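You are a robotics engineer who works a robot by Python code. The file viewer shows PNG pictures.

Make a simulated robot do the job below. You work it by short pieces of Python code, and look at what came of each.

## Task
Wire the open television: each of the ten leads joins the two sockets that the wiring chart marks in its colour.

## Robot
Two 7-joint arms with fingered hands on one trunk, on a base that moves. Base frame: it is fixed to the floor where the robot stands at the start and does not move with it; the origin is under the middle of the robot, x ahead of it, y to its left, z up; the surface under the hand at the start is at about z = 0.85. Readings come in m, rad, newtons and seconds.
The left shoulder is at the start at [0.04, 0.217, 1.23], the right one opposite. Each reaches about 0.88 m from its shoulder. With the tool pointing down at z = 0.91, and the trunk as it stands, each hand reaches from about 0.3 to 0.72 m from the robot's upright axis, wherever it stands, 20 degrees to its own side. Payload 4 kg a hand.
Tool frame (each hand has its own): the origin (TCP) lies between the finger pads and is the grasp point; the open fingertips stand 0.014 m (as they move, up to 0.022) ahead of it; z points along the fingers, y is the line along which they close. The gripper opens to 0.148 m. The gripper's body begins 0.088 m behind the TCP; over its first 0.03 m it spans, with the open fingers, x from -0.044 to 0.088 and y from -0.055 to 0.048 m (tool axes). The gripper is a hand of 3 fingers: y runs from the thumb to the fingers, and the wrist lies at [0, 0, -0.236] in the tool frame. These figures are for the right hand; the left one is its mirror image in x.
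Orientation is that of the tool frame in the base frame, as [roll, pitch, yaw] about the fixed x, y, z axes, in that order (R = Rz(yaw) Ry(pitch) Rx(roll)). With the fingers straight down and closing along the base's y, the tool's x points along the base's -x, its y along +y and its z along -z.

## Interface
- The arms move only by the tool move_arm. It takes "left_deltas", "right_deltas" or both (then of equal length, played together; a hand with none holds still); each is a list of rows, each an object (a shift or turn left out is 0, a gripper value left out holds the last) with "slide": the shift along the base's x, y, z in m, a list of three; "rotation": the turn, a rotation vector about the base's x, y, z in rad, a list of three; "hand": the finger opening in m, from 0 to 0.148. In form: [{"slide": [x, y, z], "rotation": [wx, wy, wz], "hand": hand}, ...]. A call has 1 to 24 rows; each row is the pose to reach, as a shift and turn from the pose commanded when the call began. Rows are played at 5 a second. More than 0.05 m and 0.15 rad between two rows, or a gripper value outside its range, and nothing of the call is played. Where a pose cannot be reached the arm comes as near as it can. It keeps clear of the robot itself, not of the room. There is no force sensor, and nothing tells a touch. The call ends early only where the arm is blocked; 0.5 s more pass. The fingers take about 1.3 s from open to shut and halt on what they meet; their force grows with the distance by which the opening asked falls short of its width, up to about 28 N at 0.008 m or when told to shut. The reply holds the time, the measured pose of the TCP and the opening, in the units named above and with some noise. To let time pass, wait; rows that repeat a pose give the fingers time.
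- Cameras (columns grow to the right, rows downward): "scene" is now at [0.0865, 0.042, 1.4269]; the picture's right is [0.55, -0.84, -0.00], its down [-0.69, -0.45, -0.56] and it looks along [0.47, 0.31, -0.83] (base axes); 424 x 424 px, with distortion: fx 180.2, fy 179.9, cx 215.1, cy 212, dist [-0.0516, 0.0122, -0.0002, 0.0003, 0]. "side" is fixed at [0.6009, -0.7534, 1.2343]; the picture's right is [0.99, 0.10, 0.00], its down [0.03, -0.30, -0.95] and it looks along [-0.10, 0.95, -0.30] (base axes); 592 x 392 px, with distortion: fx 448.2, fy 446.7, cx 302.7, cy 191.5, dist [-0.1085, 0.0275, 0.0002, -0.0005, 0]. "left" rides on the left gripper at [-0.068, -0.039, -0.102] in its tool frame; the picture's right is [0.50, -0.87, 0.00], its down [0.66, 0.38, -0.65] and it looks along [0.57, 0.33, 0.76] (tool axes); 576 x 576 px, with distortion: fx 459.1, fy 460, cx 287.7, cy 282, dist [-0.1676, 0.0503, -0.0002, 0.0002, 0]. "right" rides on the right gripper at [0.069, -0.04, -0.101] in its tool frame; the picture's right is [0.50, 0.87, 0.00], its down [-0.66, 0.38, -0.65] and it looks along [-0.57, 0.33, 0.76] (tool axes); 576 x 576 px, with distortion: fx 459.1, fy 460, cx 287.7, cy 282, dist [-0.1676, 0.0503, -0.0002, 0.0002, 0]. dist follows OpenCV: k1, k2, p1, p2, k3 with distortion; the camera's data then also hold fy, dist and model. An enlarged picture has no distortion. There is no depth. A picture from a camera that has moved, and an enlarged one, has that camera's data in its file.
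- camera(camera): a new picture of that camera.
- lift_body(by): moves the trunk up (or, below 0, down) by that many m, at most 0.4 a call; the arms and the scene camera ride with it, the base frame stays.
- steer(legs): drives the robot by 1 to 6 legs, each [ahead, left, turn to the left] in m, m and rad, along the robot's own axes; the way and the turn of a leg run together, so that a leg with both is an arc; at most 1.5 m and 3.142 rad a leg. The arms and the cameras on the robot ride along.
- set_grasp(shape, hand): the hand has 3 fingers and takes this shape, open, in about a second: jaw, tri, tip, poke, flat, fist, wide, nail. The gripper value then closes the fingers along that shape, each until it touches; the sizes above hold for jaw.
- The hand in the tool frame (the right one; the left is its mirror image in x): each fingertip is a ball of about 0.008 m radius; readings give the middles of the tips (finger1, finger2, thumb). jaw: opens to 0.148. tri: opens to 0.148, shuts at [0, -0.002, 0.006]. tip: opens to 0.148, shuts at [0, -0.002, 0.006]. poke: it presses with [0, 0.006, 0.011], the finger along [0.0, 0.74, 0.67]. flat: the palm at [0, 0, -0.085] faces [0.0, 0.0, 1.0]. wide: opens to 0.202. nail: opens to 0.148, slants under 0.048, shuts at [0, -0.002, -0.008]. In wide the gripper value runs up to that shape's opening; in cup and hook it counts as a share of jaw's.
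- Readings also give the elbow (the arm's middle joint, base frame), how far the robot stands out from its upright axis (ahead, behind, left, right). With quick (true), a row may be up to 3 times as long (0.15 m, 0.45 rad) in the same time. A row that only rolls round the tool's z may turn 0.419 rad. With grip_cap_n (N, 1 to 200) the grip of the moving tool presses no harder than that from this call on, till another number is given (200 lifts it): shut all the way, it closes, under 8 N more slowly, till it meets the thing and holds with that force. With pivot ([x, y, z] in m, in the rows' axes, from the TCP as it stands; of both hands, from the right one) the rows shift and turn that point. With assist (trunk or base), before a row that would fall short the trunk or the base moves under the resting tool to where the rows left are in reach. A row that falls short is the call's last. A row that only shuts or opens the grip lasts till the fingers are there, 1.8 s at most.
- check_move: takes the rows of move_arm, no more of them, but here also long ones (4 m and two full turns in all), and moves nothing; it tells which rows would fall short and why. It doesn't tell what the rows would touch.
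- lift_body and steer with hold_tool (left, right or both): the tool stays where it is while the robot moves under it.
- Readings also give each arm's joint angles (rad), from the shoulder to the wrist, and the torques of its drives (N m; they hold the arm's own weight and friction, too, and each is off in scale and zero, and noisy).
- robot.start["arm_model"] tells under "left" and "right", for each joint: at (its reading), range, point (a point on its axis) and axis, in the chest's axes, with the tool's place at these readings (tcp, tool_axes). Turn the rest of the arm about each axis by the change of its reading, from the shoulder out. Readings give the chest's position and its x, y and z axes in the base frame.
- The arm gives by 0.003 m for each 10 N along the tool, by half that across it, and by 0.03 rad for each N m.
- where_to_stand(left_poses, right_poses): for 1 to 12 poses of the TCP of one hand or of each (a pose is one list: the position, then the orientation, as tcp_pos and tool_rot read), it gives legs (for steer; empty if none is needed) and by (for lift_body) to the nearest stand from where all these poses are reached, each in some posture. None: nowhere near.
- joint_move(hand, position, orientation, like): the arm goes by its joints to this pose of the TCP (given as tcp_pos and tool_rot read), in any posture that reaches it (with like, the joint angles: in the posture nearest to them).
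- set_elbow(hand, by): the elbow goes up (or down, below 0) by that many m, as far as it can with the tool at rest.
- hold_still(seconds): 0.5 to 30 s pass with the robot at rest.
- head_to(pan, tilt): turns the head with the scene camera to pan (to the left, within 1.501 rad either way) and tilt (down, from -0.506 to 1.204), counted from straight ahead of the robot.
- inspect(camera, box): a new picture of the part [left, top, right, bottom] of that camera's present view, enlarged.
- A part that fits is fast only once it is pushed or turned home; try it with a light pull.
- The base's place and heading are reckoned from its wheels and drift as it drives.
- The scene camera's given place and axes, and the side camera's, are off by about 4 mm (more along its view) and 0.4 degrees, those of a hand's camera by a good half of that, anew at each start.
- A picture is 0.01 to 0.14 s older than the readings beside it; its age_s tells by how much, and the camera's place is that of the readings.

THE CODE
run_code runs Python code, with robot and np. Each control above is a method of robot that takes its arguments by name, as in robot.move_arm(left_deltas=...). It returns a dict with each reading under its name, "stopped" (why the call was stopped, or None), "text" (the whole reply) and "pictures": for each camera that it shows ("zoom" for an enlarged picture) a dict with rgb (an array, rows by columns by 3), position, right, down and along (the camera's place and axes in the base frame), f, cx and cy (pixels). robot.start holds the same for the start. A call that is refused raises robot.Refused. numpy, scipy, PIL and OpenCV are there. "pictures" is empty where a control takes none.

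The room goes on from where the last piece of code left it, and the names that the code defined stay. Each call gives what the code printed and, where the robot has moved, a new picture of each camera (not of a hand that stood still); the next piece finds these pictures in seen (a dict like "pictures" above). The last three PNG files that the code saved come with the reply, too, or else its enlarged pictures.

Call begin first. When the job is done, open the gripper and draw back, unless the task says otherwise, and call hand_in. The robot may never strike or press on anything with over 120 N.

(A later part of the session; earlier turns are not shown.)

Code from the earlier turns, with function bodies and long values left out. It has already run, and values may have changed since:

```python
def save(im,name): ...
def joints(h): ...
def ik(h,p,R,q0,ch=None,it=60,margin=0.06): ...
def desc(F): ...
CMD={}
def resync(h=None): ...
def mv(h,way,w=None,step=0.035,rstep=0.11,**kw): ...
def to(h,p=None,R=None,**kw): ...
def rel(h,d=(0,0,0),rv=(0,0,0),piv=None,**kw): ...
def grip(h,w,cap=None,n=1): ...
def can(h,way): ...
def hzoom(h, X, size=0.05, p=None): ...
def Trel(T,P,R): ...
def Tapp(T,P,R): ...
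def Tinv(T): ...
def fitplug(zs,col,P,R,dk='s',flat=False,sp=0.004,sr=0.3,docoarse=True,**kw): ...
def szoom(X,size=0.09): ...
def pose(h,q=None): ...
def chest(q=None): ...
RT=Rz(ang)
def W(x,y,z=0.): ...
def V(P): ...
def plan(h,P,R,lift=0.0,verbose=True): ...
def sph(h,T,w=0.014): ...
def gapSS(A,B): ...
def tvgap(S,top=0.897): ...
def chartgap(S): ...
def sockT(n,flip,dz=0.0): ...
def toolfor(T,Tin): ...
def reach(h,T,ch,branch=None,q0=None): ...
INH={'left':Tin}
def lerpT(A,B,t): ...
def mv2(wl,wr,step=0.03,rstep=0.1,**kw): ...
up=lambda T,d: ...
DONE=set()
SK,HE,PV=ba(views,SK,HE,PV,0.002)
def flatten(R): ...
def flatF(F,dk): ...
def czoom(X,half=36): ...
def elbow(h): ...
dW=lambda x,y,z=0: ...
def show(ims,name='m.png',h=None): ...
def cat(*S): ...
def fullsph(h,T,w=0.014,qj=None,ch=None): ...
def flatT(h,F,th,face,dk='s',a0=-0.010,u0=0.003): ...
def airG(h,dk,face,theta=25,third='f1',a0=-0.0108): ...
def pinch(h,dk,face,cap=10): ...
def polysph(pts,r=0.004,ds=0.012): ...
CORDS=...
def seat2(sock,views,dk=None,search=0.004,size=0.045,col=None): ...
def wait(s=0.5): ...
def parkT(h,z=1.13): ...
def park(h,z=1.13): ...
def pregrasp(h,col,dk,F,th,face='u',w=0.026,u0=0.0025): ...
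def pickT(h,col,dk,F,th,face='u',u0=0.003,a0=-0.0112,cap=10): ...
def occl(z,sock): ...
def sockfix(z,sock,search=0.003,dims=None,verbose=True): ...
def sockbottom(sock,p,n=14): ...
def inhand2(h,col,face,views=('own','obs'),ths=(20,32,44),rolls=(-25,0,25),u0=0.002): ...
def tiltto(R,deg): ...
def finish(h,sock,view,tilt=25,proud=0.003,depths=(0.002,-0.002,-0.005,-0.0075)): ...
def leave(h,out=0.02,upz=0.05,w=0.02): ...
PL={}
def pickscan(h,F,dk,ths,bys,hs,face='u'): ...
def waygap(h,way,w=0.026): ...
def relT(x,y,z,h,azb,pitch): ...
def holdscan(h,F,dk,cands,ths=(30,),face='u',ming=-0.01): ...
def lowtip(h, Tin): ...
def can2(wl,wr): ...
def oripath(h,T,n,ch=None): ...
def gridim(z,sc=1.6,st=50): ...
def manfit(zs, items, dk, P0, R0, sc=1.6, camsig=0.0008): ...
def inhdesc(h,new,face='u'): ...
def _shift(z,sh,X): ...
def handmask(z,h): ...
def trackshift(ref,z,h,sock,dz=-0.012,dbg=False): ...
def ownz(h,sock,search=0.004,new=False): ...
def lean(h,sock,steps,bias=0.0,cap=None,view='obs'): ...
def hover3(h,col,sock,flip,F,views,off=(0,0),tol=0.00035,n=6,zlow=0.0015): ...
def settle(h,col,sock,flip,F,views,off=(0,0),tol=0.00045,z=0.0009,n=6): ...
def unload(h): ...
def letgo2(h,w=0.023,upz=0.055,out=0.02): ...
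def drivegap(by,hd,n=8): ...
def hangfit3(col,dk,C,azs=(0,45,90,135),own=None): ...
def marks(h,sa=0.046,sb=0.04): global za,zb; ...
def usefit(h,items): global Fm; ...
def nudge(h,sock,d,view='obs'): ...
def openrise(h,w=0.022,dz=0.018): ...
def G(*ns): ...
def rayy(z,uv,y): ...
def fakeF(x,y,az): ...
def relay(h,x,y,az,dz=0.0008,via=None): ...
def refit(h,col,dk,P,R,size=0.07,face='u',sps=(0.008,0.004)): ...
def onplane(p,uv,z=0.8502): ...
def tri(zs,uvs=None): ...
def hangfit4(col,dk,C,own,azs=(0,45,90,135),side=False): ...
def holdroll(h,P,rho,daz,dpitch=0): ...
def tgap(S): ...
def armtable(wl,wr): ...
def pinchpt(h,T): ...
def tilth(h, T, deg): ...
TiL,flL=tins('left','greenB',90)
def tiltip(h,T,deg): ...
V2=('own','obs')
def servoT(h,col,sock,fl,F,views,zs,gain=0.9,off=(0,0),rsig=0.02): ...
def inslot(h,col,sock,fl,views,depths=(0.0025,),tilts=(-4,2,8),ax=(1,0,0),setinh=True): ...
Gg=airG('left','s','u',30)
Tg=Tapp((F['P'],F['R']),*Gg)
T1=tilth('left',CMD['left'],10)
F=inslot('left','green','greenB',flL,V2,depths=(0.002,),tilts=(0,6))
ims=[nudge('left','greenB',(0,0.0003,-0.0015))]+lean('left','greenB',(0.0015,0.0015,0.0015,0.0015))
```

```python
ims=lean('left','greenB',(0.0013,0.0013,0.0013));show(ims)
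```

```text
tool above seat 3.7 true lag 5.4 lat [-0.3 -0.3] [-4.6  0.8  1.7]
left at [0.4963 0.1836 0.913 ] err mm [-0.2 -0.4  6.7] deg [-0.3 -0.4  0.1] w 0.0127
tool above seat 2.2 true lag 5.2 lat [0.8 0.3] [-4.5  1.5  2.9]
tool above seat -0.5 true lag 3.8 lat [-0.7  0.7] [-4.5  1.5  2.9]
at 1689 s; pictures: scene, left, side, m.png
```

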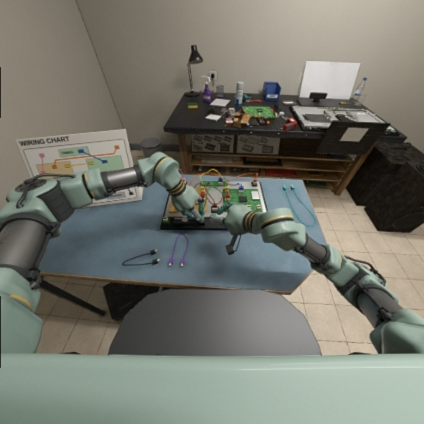

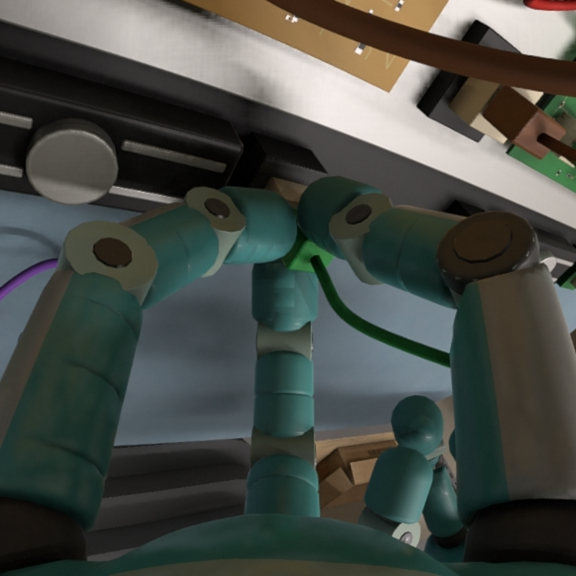

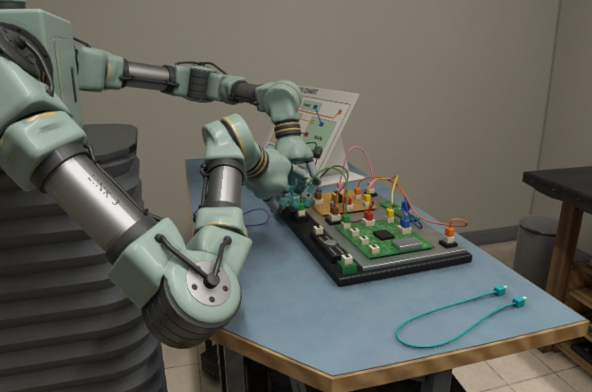

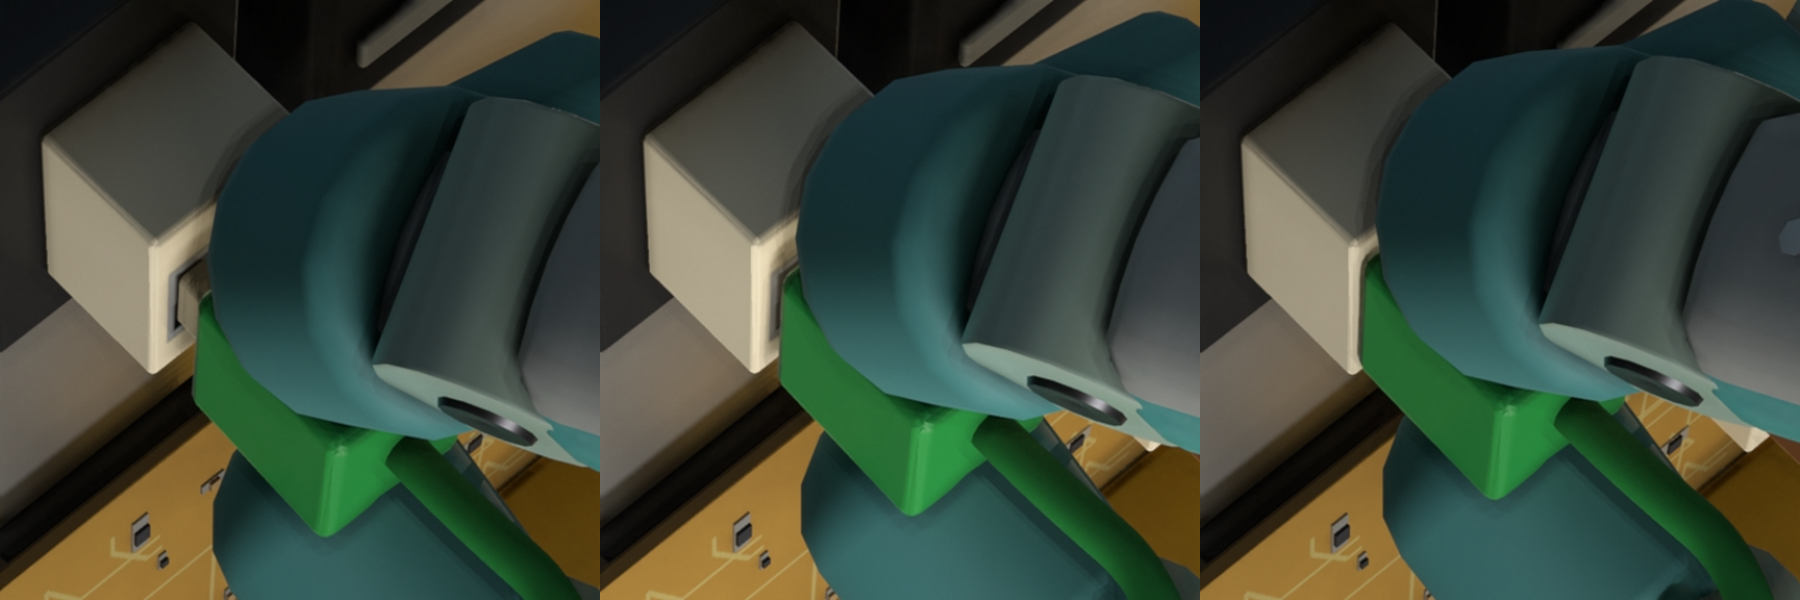

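```python
ims=lean('left','greenB',(0.0012,))
letgo2('left',out=0.025)
S=seat2('greenB',['right'],size=0.035);show(ims+S['ims']+S['raw'])
```

```text
tool above seat -0.9 true lag 4.6 lat [-0.8  0.6] [-4.5  1.5  2.9]
seat greenB [-1.9 -0.9  2.1] tilt [ 1.8  1.1 -0.5] inl 52/68 [[-0.1, -0.6]]
at 1696 s; pictures: scene, left, side, m.png
```

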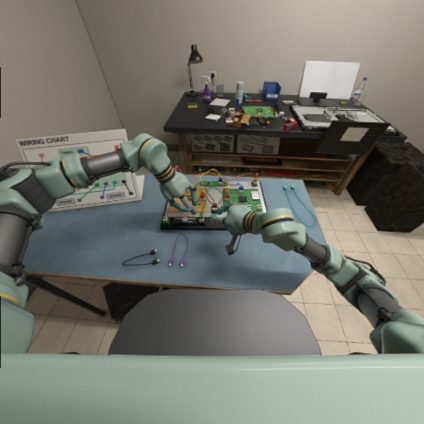

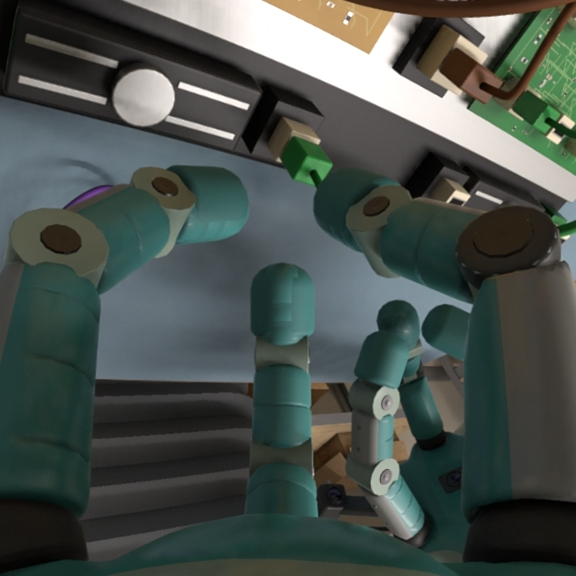

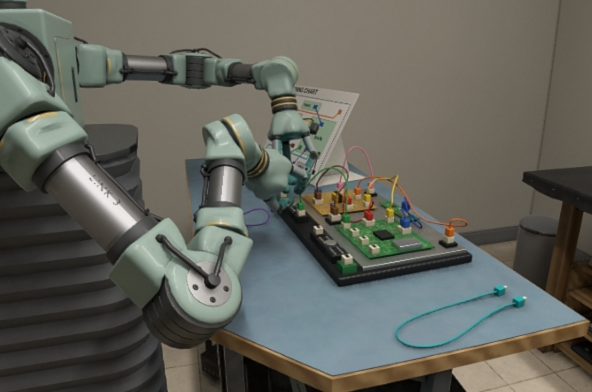

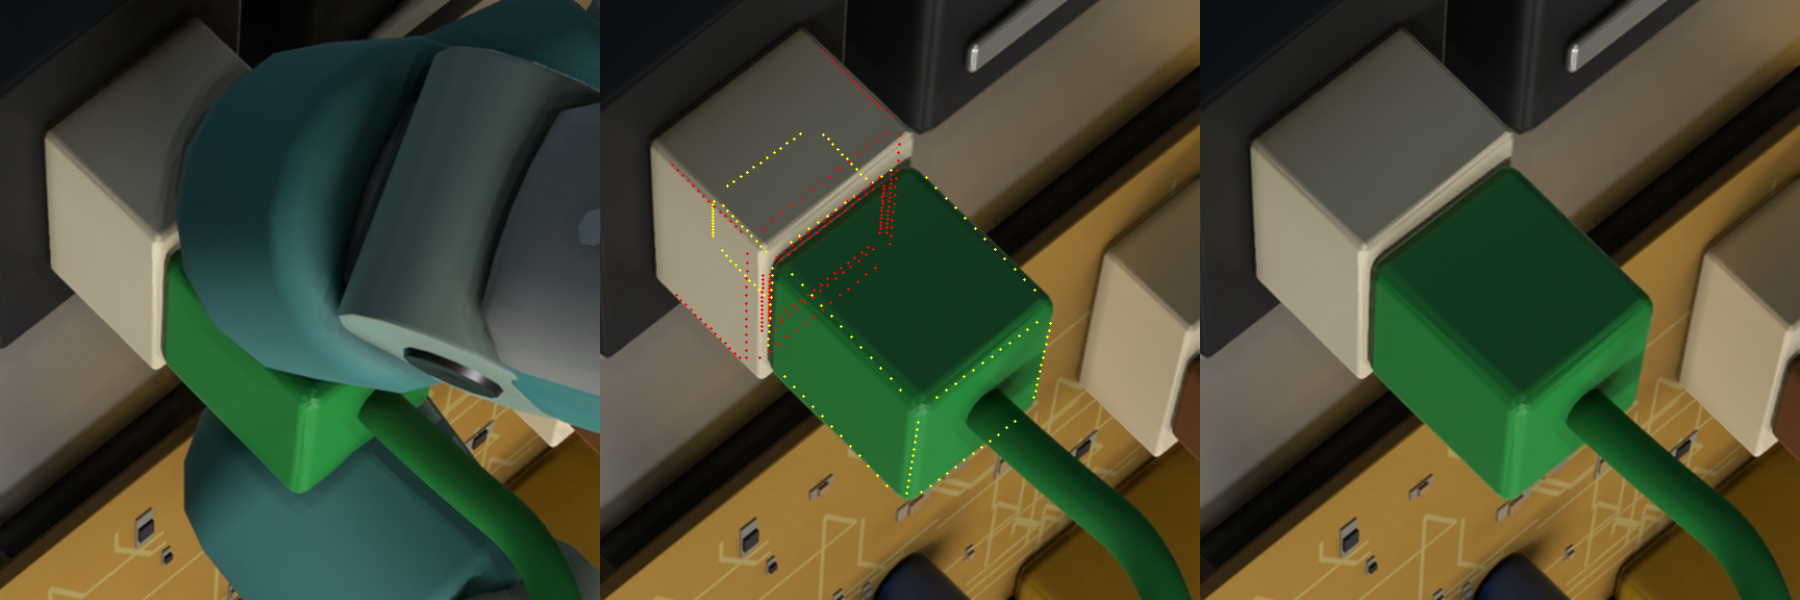

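```python
DONE.add('greenB')
mv2([(CMD['left'][0]+dW(-0.02,0.03,0.04),CMD['left'][1]),(CMD['left'][0]+dW(-0.04,0.07,0.10),CMD['left'][1])],[(CMD['right'][0]+dW(-0.0,-0.03,0.04),CMD['right'][1]),(CMD['right'][0]+dW(-0.01,-0.08,0.10),CMD['right'][1])],verbose=False)
print(park('left'),park('right'))
z1=szoom(W(0.58,-0.1,0.93),0.2);z2=czoom(W(0.55,-0.1,0.9),50)
save(z1['rgb'],'a.png');save(z2['rgb'],'b.png')
F0=fakeF(.363,.01,180);zs=[czoom(F0['P'],36),hzoom('left',F0['P'],0.08)]
F=fitplug(zs,'purple',F0['P'],F0['R'],'s',flat=True,sp=0.008);print(desc(F),V(F['P']));show(F['ims']);PL['purple1']=flatF(F,'s')
```

```text
True True
P [0.3237 0.1572 0.8573] az -156.5 el -0.1 u [ 0.008 -0.023  1.   ] inl 141/269 med 0.145 [0.3598 0.0077 0.8573]
at 1704 s; pictures: scene, right, left, side, a.png, b.png, m.png
```

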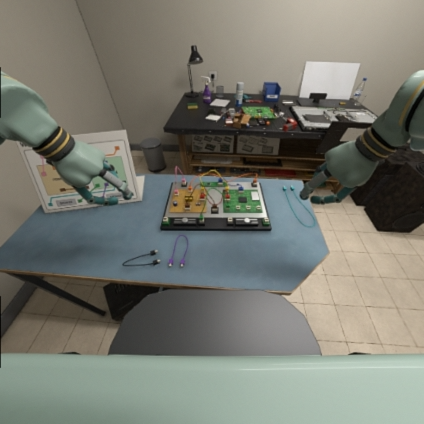

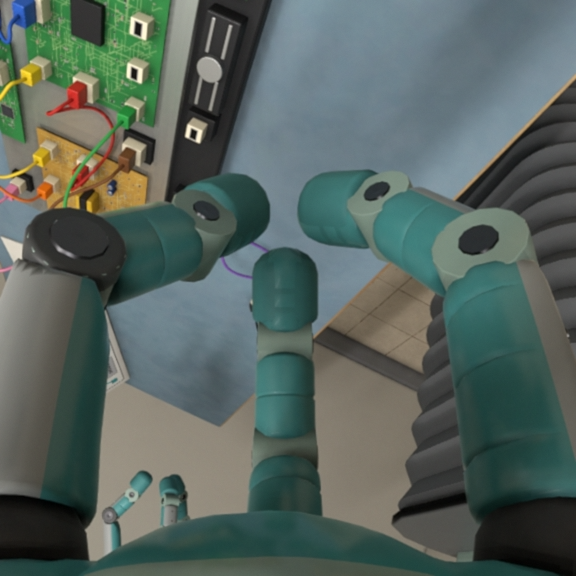

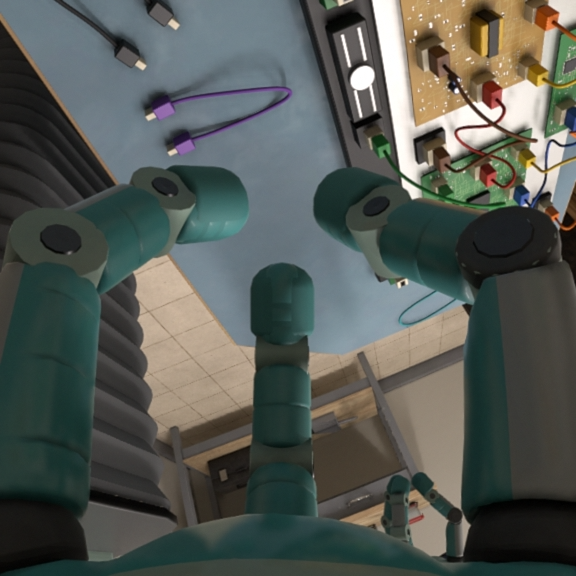

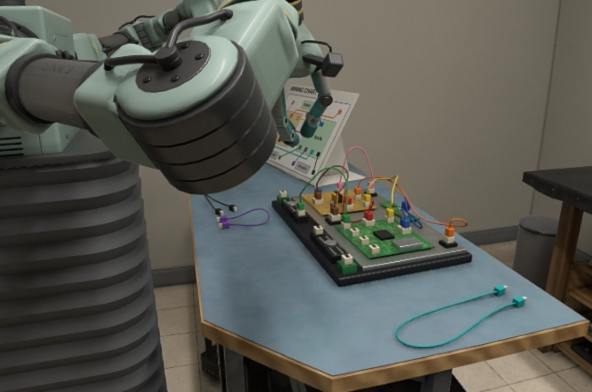

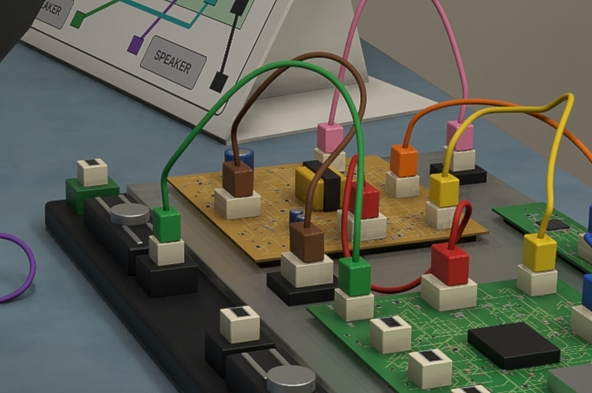

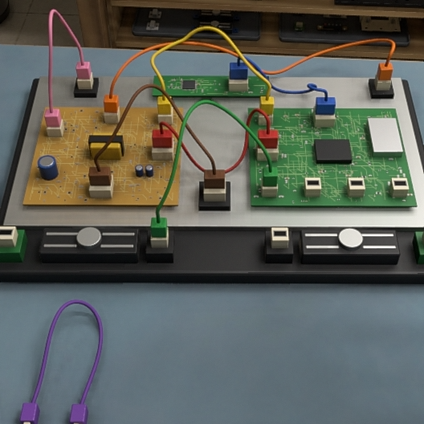

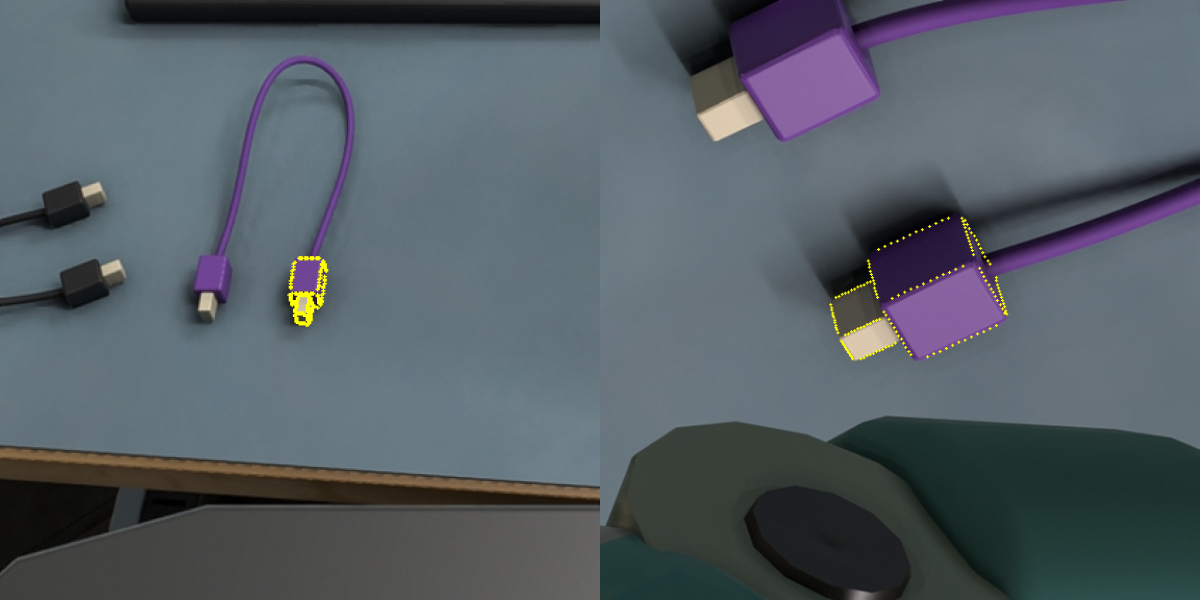

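```python
print(V(tri([z1,z2],[(305,62),(205,102)])))
pts=[[.591,-.153,.913]]+[rayy(z1,uv,y).round(3).tolist() for uv,y in[((362,170),-.148),((348,95),-.13),((305,62),-.10),((240,88),-.075),((180,150),-.057)]]+[[.528,-.05,.913]]
print(pts);CORDS['green']=polysph(pts,0.004)
def gripopts(sock,hs=('left','right'),ths=(22,35)):
    Dn=(np.array([SK[k]+[0,0,0.008] for k in DONE]),np.full(len(DONE),0.01))
    for h in hs:
        for face in 'us':
            for th in ths:
                Tin=Tinv(airG(h,'s',face,th))
                for fl in(0,1):
                    T=toolfor(sockT(sock,fl),Tin);z=RT.T@T[1][:,2]
                    if z[0]<-0.1 or (z[1]>0.1 and h=='left') or (z[1]<-0.1 and h=='right'):continue
                    S_=sph(h,T,0.014);print(sock,h,face,th,z.round(2),{k:round(float(gapSS(S_,v)),3) for k,v in CORDS.items() if gapSS(S_,v)<0.025},'plugs %.3f'%gapSS(S_,Dn),'reach %.2f'%reach(h,T,chest())[0])
gripopts('purpleA');gripopts('purpleB')
```

```text
[ 0.5885 -0.0923  0.9987]
[[0.591, -0.153, 0.913], [0.596, -0.148, 0.957], [0.595, -0.13, 0.99], [0.585, -0.1, 1.0], [0.56, -0.075, 0.983], [0.533, -0.057, 0.947], [0.528, -0.05, 0.913]]
purpleA left u 22 [ 0.   -0.37 -0.93] {'brown': 0.013, 'green': -0.022} plugs -0.013 reach 0.45
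purpleA left u 35 [ 0.   -0.57 -0.82] {'yellow': 0.017, 'brown': 0.001, 'green': -0.032} plugs -0.018 reach 0.56
purpleA left s 22 [ 0.37  0.   -0.93] {'green': -0.004} plugs 0.008 reach 0.34
purpleA left s 35 [ 0.57  0.   -0.82] {'green': 0.006} plugs 0.008 reach 0.24
purpleA right u 22 [-0.    0.37 -0.93] {} plugs 0.027 reach 0.66
purpleA right u 35 [-0.    0.57 -0.82] {} plugs 0.027 reach 0.54
purpleA right s 22 [ 0.37  0.   -0.93] {'green': -0.004} plugs 0.008 reach 0.83
purpleA right s 35 [ 0.57  0.   -0.82] {'green': 0.006} plugs 0.008 reach 0.69
purpleB left u 22 [ 0.   -0.37 -0.93] {'brown': -0.004, 'green': 0.004} plugs 0.025 reach 0.66
purpleB left u 35 [ 0.   -0.57 -0.82] {'brown': -0.007, 'green': -0.006} plugs 0.016 reach 0.77
purpleB left s 22 [ 0.37  0.   -0.93] {} plugs 0.047 reach 0.44
purpleB left s 35 [ 0.57  0.   -0.82] {} plugs 0.047 reach 0.25
purpleB right u 22 [-0.    0.37 -0.93] {'green': 0.017} plugs 0.026 reach 0.84
purpleB right u 35 [-0.    0.57 -0.82] {'green': 0.023} plugs 0.026 reach 0.73
purpleB right s 22 [ 0.37  0.   -0.93] {} plugs 0.047 reach 0.65
purpleB right s 35 [ 0.57  0.   -0.82] {} plugs 0.047 reach 0.51
at 1704 s; pictures: none, as the robot has not moved
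```

```python
F=PL['purple1']
pickscan('left',F,'s',(80,),(-0.1,-0.2),(-12,0))
for az in(270,300):pickscan('left',fakeF(.42,-.12,az),'s',(34,80),(-0.1,-0.2),(-12,0))
T=flatT('left',F,80,'u','s',u0=0.003);print(plan('left',T[0]+[0,0,0.09],T[1]) is not None)
waygap('left',[up(T,0.09),up(T,0.028),T]);print(tvgap(sph('left',T,0.026)))
```

```text
left 80 hand-chart 0.318 (-0.10,-12: m0.35 ch0.292 y0.36) (-0.10,0: m0.52 ch0.315 y0.36) (-0.20,-12: m0.33 ch0.318 y0.33) (-0.20,0: m0.49 ch0.318 y0.34)
left 34 hand-chart 0.267 (-0.10,-12: m0.32 ch0.267 y0.38) (-0.10,0: m0.26 ch0.267 y0.37) (-0.20,-12: m0.51 ch0.256 y0.36) (-0.20,0: m0.55 ch0.254 y0.36)
left 80 hand-chart 0.372 (-0.10,-12: m0.53 ch0.269 y0.29) (-0.10,0: m0.47 ch0.343 y0.25) (-0.20,-12: m0.42 ch0.341 y0.25) (-0.20,0: m0.45 ch0.372 y0.24)
left 34 hand-chart 0.356 (-0.20,-12: m0.17 ch0.342 y0.39) (-0.20,0: m0.37 ch0.339 y0.38)
left 80 hand-chart 0.371 (-0.10,-12: m0.46 ch0.302 y0.25) (-0.10,0: m0.50 ch0.339 y0.25) (-0.20,-12: m0.35 ch0.338 y0.25) (-0.20,0: m0.48 ch0.370 y0.25)
True
chart 0.317 table 0.094 other 0.129 [ 1.29  0.55 -1.64  2.   -2.27  1.81  1.9 ]
0.09853285585372744
at 1704 s; pictures: scene, side
```

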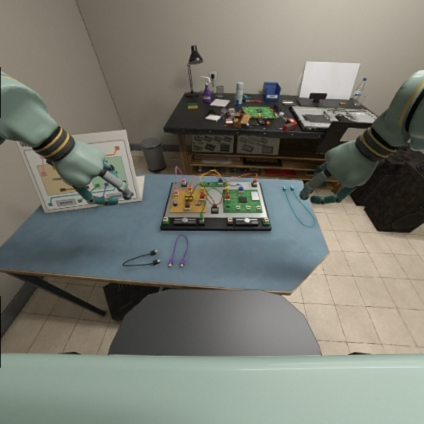

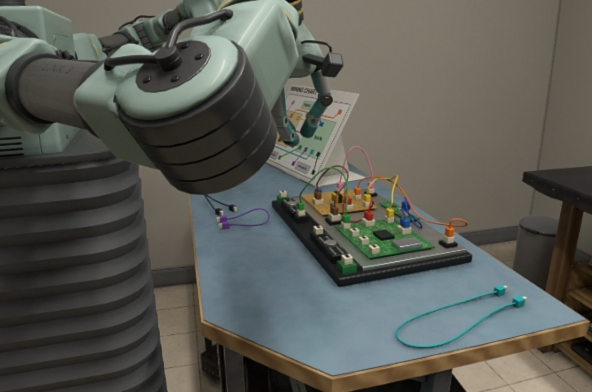

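```python
T=flatT('right',F,80,'u','s',u0=0.003);print(plan('right',T[0]+[0,0,0.09],T[1]) is not None)
g=waygap('right',[up(T,0.09),up(T,0.028),T])
Tb=flatT('right',fakeF(.42,-.10,275),80,'u','s',u0=0.003);waygap('right',[up(T,0.09),up(T,0.03),up(lerpT(T,Tb,0.5),0.03),up(Tb,0.03)])
print(V(CMD['left'][0]))
```

```text
True
chart 0.318 table 0.094 other 0.022 [ 1.2  -0.05 -1.52  1.52  2.03 -1.98  0.15]
chart 0.324 table 0.124 other 0.022 [ 1.15  0.1  -1.34  1.69  2.18 -2.57 -1.21]
[0.4204 0.1392 1.1297]
at 1704 s; pictures: scene, side
```

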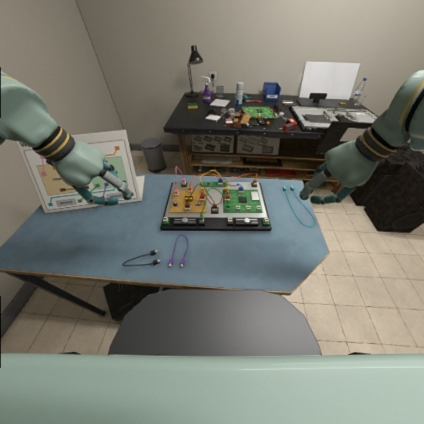

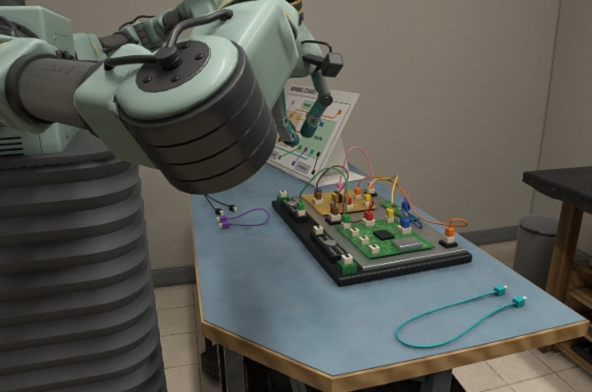

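```python
Tl=(CMD['left'][0]+dW(-0.03,0.08,0.02),CMD['left'][1]);g=waygap('left',[Tl])
if g[0]>0.03:to('left',Tl[0],verbose=False)
F=pregrasp('right','purple','s',F,85);show(F['ims'])
```

```text
chart 0.340 table 0.326 other 0.429 [ 1.88  1.31 -1.41  2.1  -1.86  1.91  0.42]
P [0.3256 0.1582 0.8572] az -156.9 el -0.9 u [-0.014 -0.01   1.   ] inl 108/129 med 0.057 [0.362  0.0078 0.8572] [ 1.274 -0.037 -1.529  1.667  2.025 -2.     0.29 ]
at 1711 s; pictures: scene, right, left, side, m.png
```

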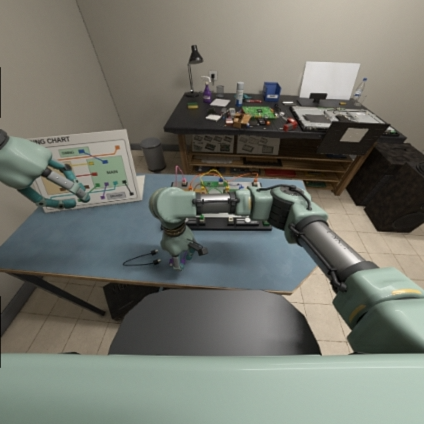

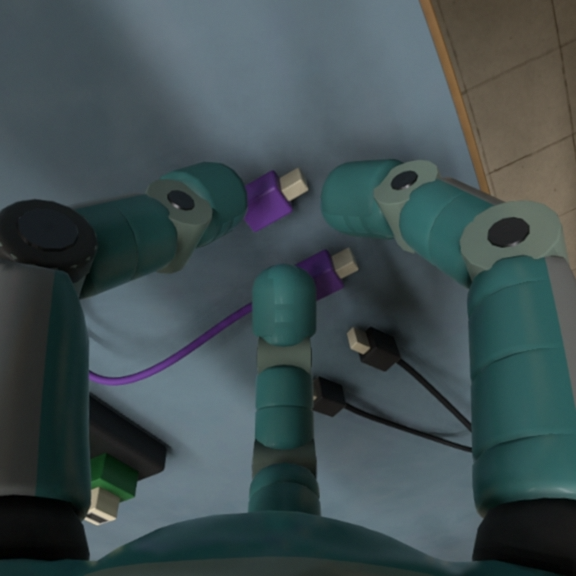

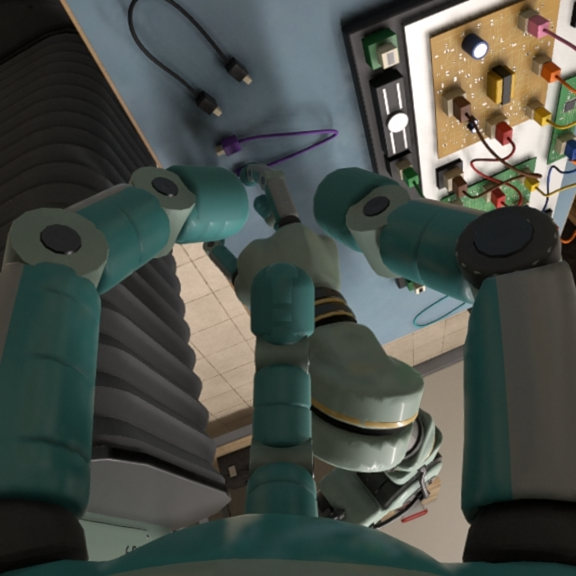

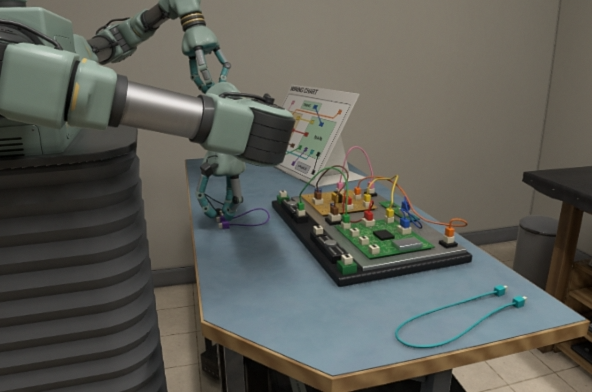

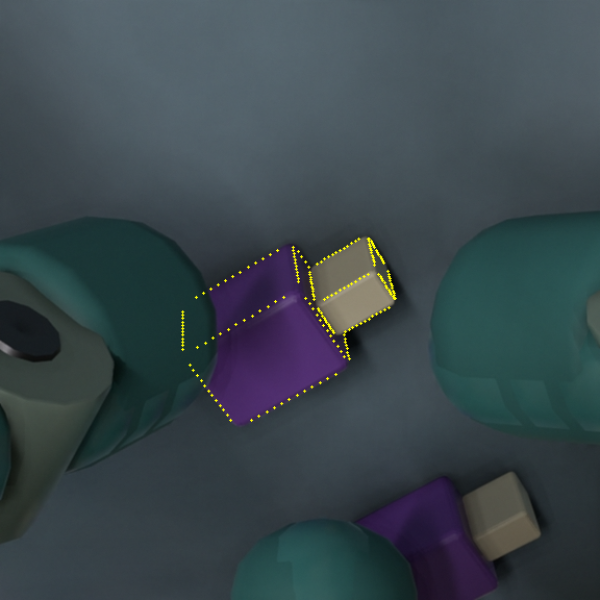

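```python
F=pickT('right','purple','s',F,85,u0=0.003,a0=-0.0075,cap=6)
show(F['ims'])
way=relay('right',.42,-.11,275);ok=can('right',way);print(ok);waygap('right',way)
```

```text
P [0.324  0.1579 0.8577] az -156.8 el -0.7 u [-0.01  -0.008  1.   ] inl 99/130 med 0.079 [ -1.3   2.  -15. ]
P [0.3239 0.1585 0.8568] az -156.7 el -0.7 u [-0.008 -0.01   1.   ] inl 101/136 med 0.089 [-0.7 -3.3 -6.1]
P [0.3233 0.1597 0.8562] az -156.2 el -0.4 u [-0.004 -0.007  1.   ] inl 105/142 med 0.095 [-0.3  0.6 -6.5]
  err [-0.8  1.5 -1. ]
P [0.3255 0.1592 0.8578] az -156.2 el -0.5 u [-0.007 -0.006  1.   ] inl 99/142 med 0.089 [-0.8  1.5 -1. ]
  err [3.  0.5 0.7]
P [0.3246 0.1587 0.8574] az -156.5 el -0.4 u [-0.006 -0.003  1.   ] inl 103/140 med 0.086 [3.  0.5 0.7]
[ 11.6   6.8   3.9 -11.2   7.5   4.6   0.  -14.5   4.8] 0.0147
(True, 'every row is in reach')
chart 0.337 table 0.096 other 0.131 [ 1.02  0.17 -1.25  1.75  2.03 -2.51 -1.35]
at 1723 s; pictures: scene, right, side, m.png
```

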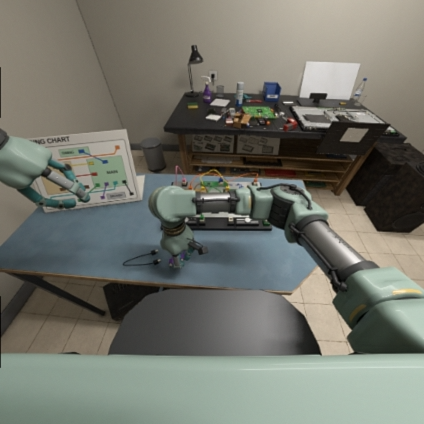

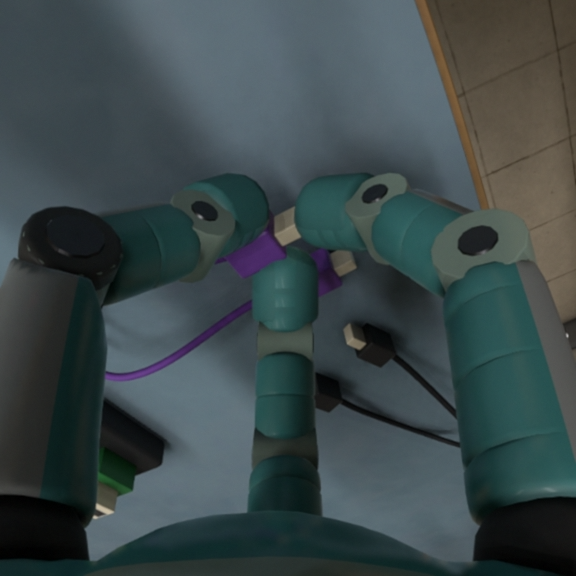

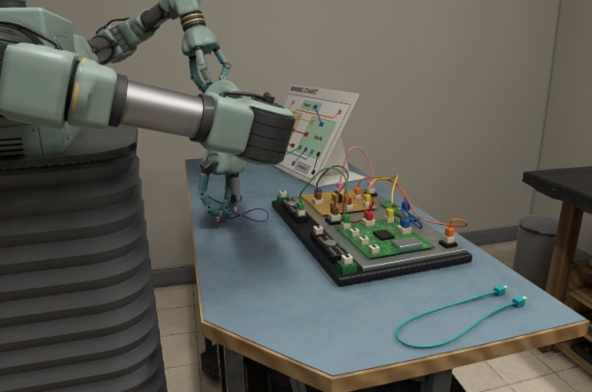

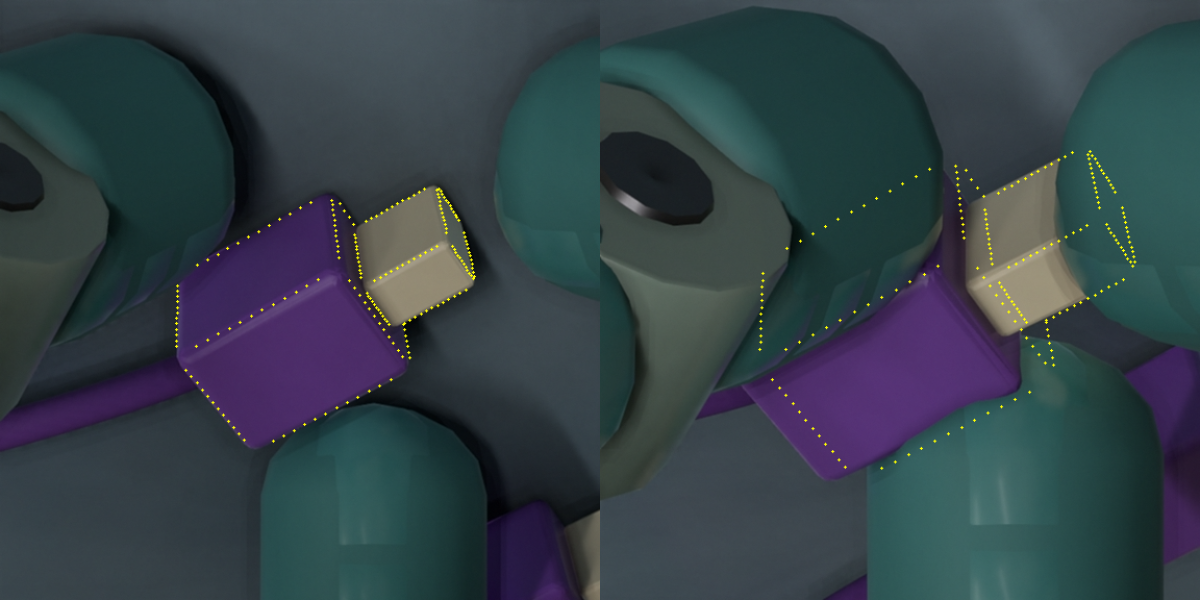

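```python
way=relay('right',.415,-.11,275,via=(-0.02,0));print(can('right',way),[round(float(tvgap(sph('right',T,0.026))),3) for T in way])
mv('right',way[:-1],step=0.02,rstep=0.08,verbose=False);wait(0.5);mv('right',[up(way[-1],0.004),up(way[-1],-0.0005)],step=0.006,verbose=False);wait(0.5)
Pp,Rp=Tapp(pose('right'),*INH['right']);grip('right',0.026,cap=6);wait(1.0);rel('right',(0,0,0.035),step=0.01,verbose=False);wait(0.5)
F=refit('right','purple','s',Pp,flatten(Rp));show(F['ims'])
```

```text
(True, 'every row is in reach') [0.091, 0.071, 0.051, 0.039]
P [0.4171 0.0746 0.8571] az -70.1 el -2.5 u [ 0.024 -0.037  0.999] inl 69/117 med 0.117 [ 0.4101 -0.1063  0.8571] TV az 265.27230707546397
at 1734 s; pictures: scene, right, side, m.png
```

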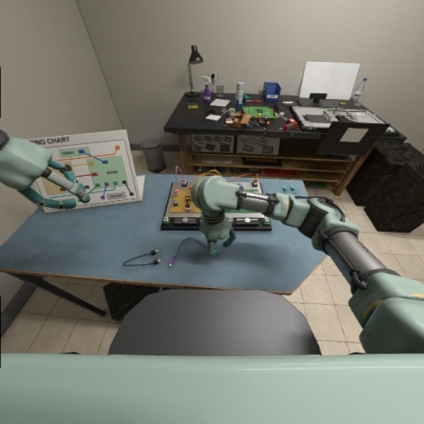

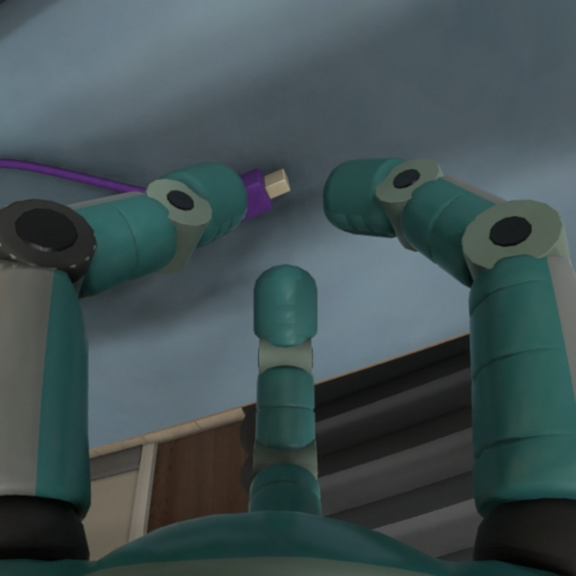

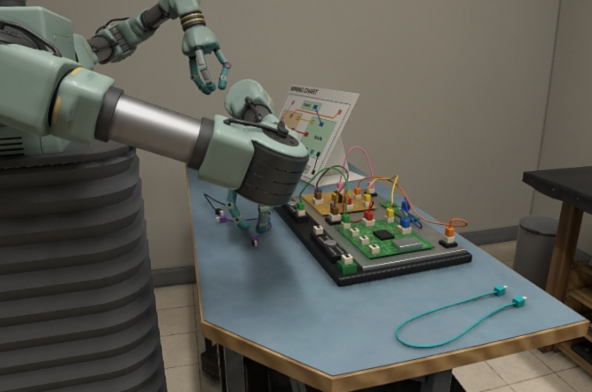

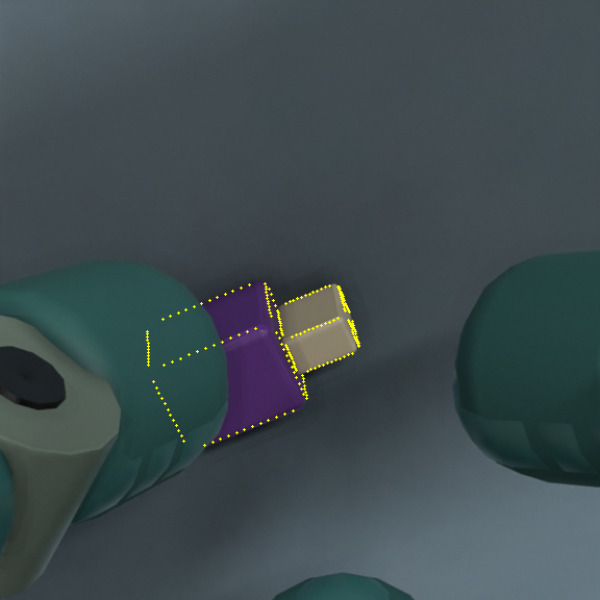

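```python
rel('right',(0,0,0.08),verbose=False);print(park('right'))
F=flatF(F,'s');T=flatT('left',F,33,'u','s',u0=0.003)
def pickcheck(h,T):
    print(plan(h,T[0]+[0,0,0.09],T[1]) is not None,can(h,[up(T,0.09),up(T,0.028),T]))
    q=joints(h);cur=CMD[h]
    for Tt in [lerpT(cur,up(T,0.09),t) for t in(0.25,0.5,0.75,1)]+[up(T,0.03),T]:
        q,ok=ik(h,*Tt,q,it=25);A=fullsph(h,Tt,0.026,q)
        print(ok,q.round(2),'arm-table %.3f tv %.3f cords %.3f chart %.3f'%(tgap((A[0][27:],A[1][27:])),tvgap(A),gapSS(A,cat(*CORDS.values())),chartgap(A)))
pickcheck('left',T)
```

```text
True
True (True, 'every row is in reach')
True [ 1.72  1.09 -1.42  2.03 -1.75  1.84  1.12] arm-table 0.306 tv 0.212 cords 0.258 chart 0.327
True [ 1.5   0.95 -1.36  1.95 -1.61  1.66  1.77] arm-table 0.256 tv 0.166 cords 0.178 chart 0.324
True [ 1.25  0.84 -1.29  1.92 -1.52  1.35  2.42] arm-table 0.201 tv 0.124 cords 0.107 chart 0.274
True [ 1.5   0.73 -1.93  1.94 -0.96  0.49  2.94] arm-table 0.136 tv 0.068 cords 0.061 chart 0.268
True [ 1.34  0.71 -1.9   1.84 -0.96  0.48  2.82] arm-table 0.076 tv 0.036 cords 0.034 chart 0.242
True [ 1.26  0.69 -1.88  1.78 -0.96  0.48  2.75] arm-table 0.046 tv 0.012 cords 0.026 chart 0.229
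at 1738 s; pictures: scene, right, side
```

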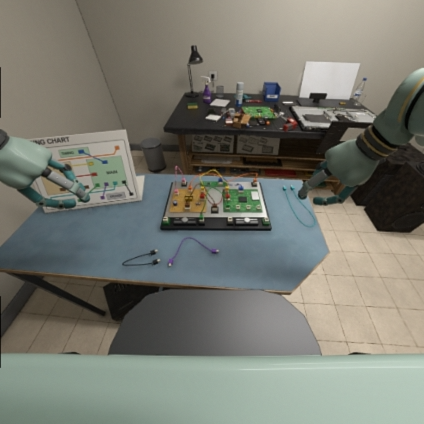

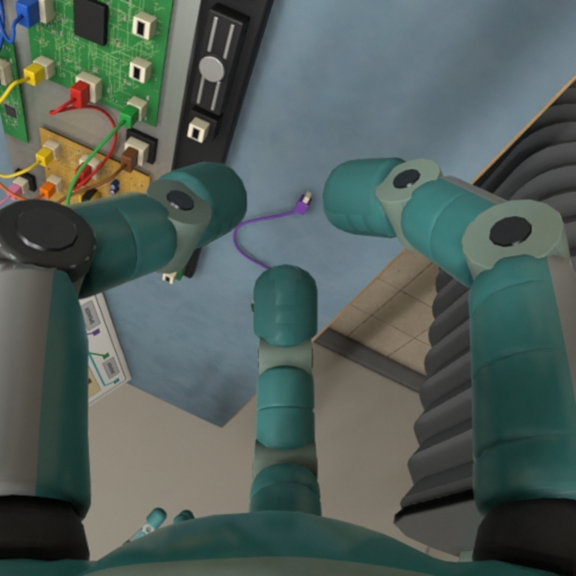

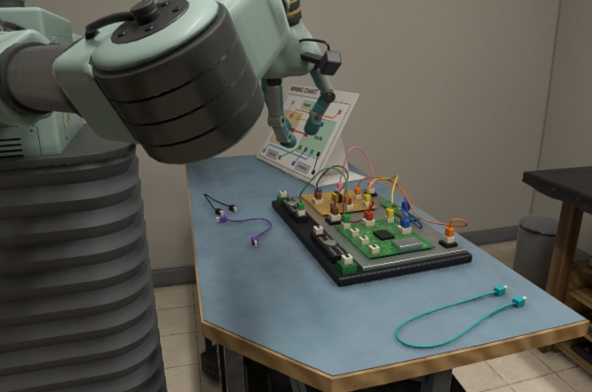

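```python
Fk=F;F=pregrasp('left','purple','s',F,33);show(F['ims']);print(V(elbow('left')))
A=fullsph('left',CMD['left'],0.026,joints('left'));print(tgap((A[0][27:],A[1][27:])),tvgap(A))
```

```text
P [0.4355 0.065  0.8567] az -53.6 el -0.0 u [-0.001 -0.001  1.   ] inl 1/1 med 0.079 [ 0.4229 -0.1227  0.8567] [ 1.251  0.745 -1.78   1.843 -1.107  0.567  2.857]
[0.4176 0.1809 1.1279]
0.07350000000000004 0.03400944458499992
at 1746 s; pictures: scene, left, side, m.png
```

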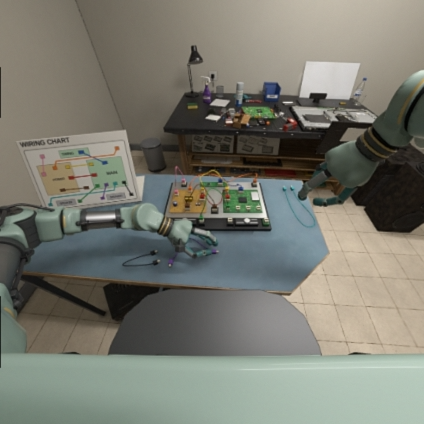

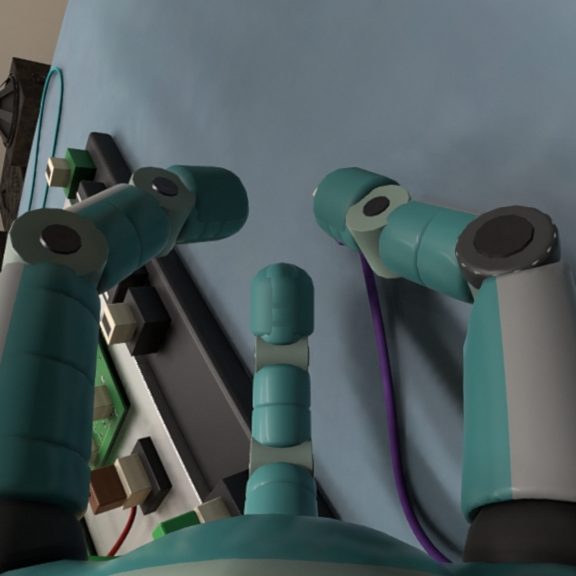

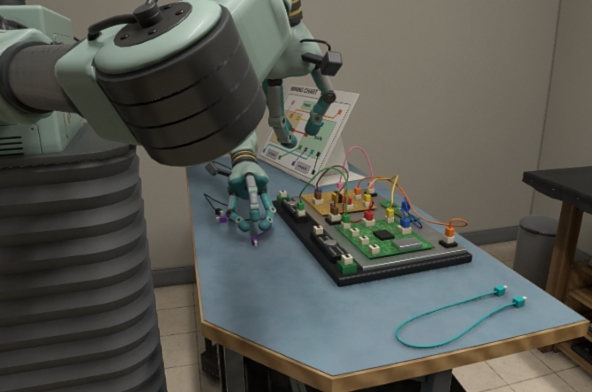

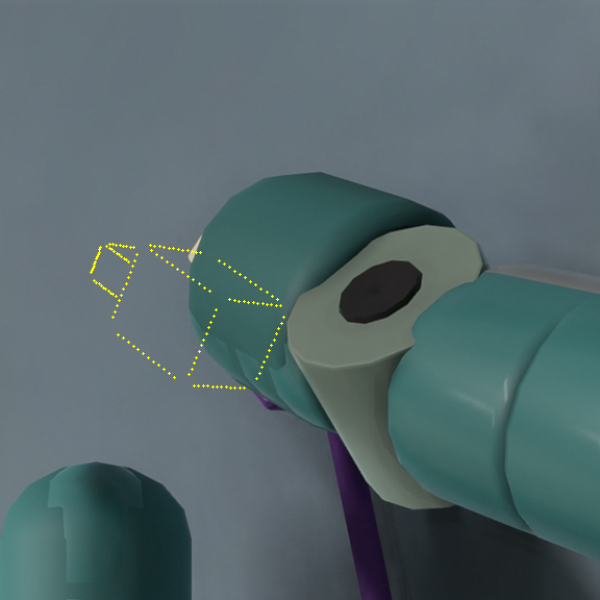

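```python
grip('left',0.028,cap=10);wait(0.5)
F=pickT('left','purple','s',Fk,33,u0=0.0024,a0=-0.012,cap=10);show(F['ims']);print(F['ok'])
```

```text
P [0.4194 0.0718 0.8563] az -67.8 el -1.1 u [ 0.018 -0.013  1.   ] inl 70/75 med 0.050 [ -1.1  -4.  -16.1]
P [0.4175 0.074  0.8569] az -67.1 el -1.6 u [ 0.024 -0.021  0.999] inl 92/105 med 0.077 [ 3.5 -7.5 -7.2]
P [0.4195 0.0742 0.8579] az -66.8 el -1.8 u [ 0.034 -0.02   0.999] inl 74/88 med 0.059 [ 1.   0.6 -3.4]
  err [ 2.2  0.9 -0.6]
P [0.4195 0.0737 0.858 ] az -66.4 el -1.1 u [-0.013 -0.026  1.   ] inl 73/100 med 0.093 [ 2.2  0.9 -0.6]
  err [ 1.5 -1.  -1.8]
P [0.4185 0.0728 0.8575] az -66.5 el -1.1 u [-0.006 -0.024  1.   ] inl 73/95 med 0.077 [ 1.5 -1.  -1.8]
[ -4.7   2.6   1.2  12.2   7.8   5.   -0.1 -13.    5.3] 0.0105
True
at 1759 s; pictures: scene, left, side, m.png
```

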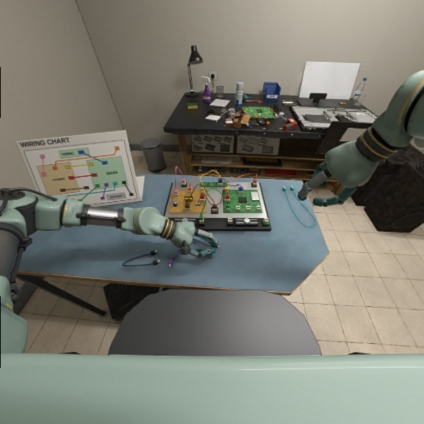

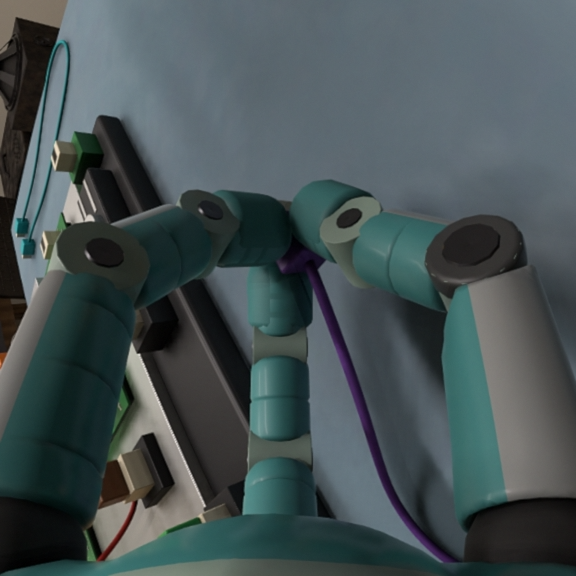

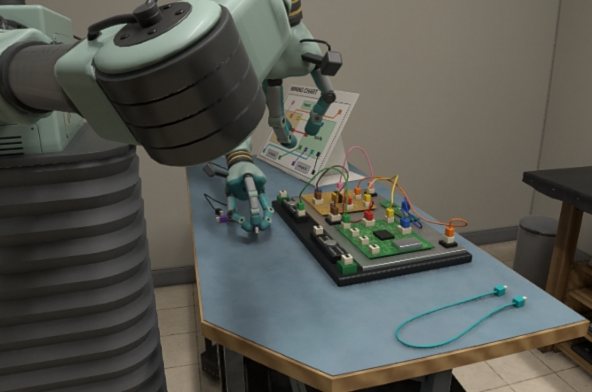

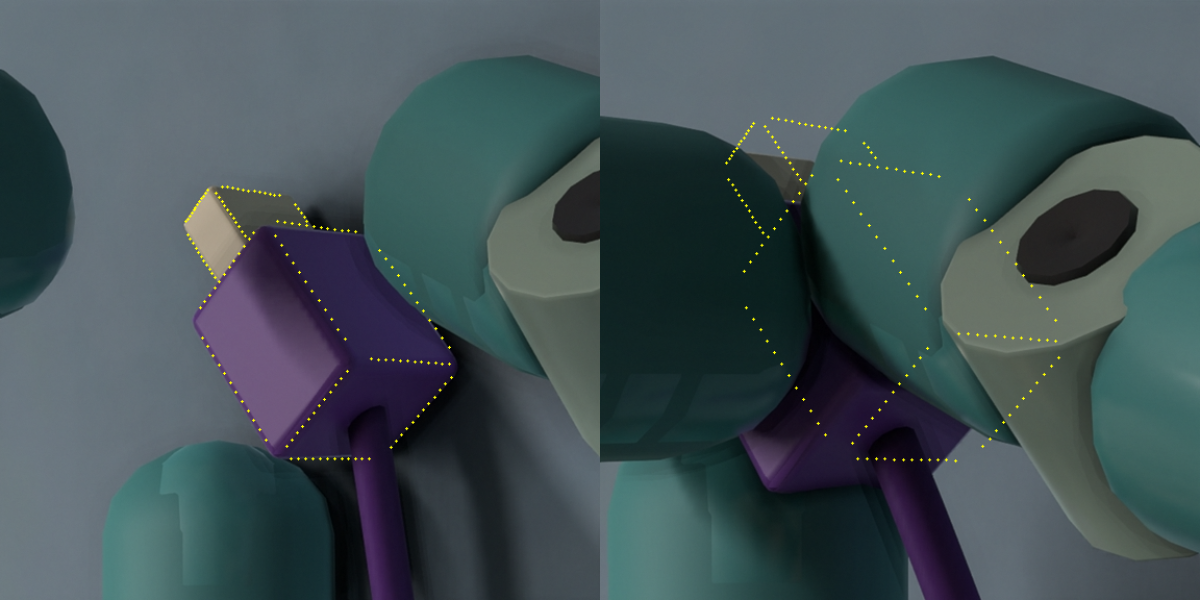

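```python
F=inhand2('left','purple','u',views=('own','side'),ths=(15,25,35),rolls=(-15,0,15));show(F['ims']);print(lowtip('left',F['new']).tolist())
```

```text
[85, 83, 83, 81, 73, 70] vs nominal30: dP(a,u,s) [ 0.2  1.  -0.9] dR [ 0.8 -3.   1.7] theta 32
[[-8.0, 14.1, 0.8], [-11.7, 1.7, -11.8], [-10.1, 2.0, 12.3]]
at 1759 s; pictures: m.png
```

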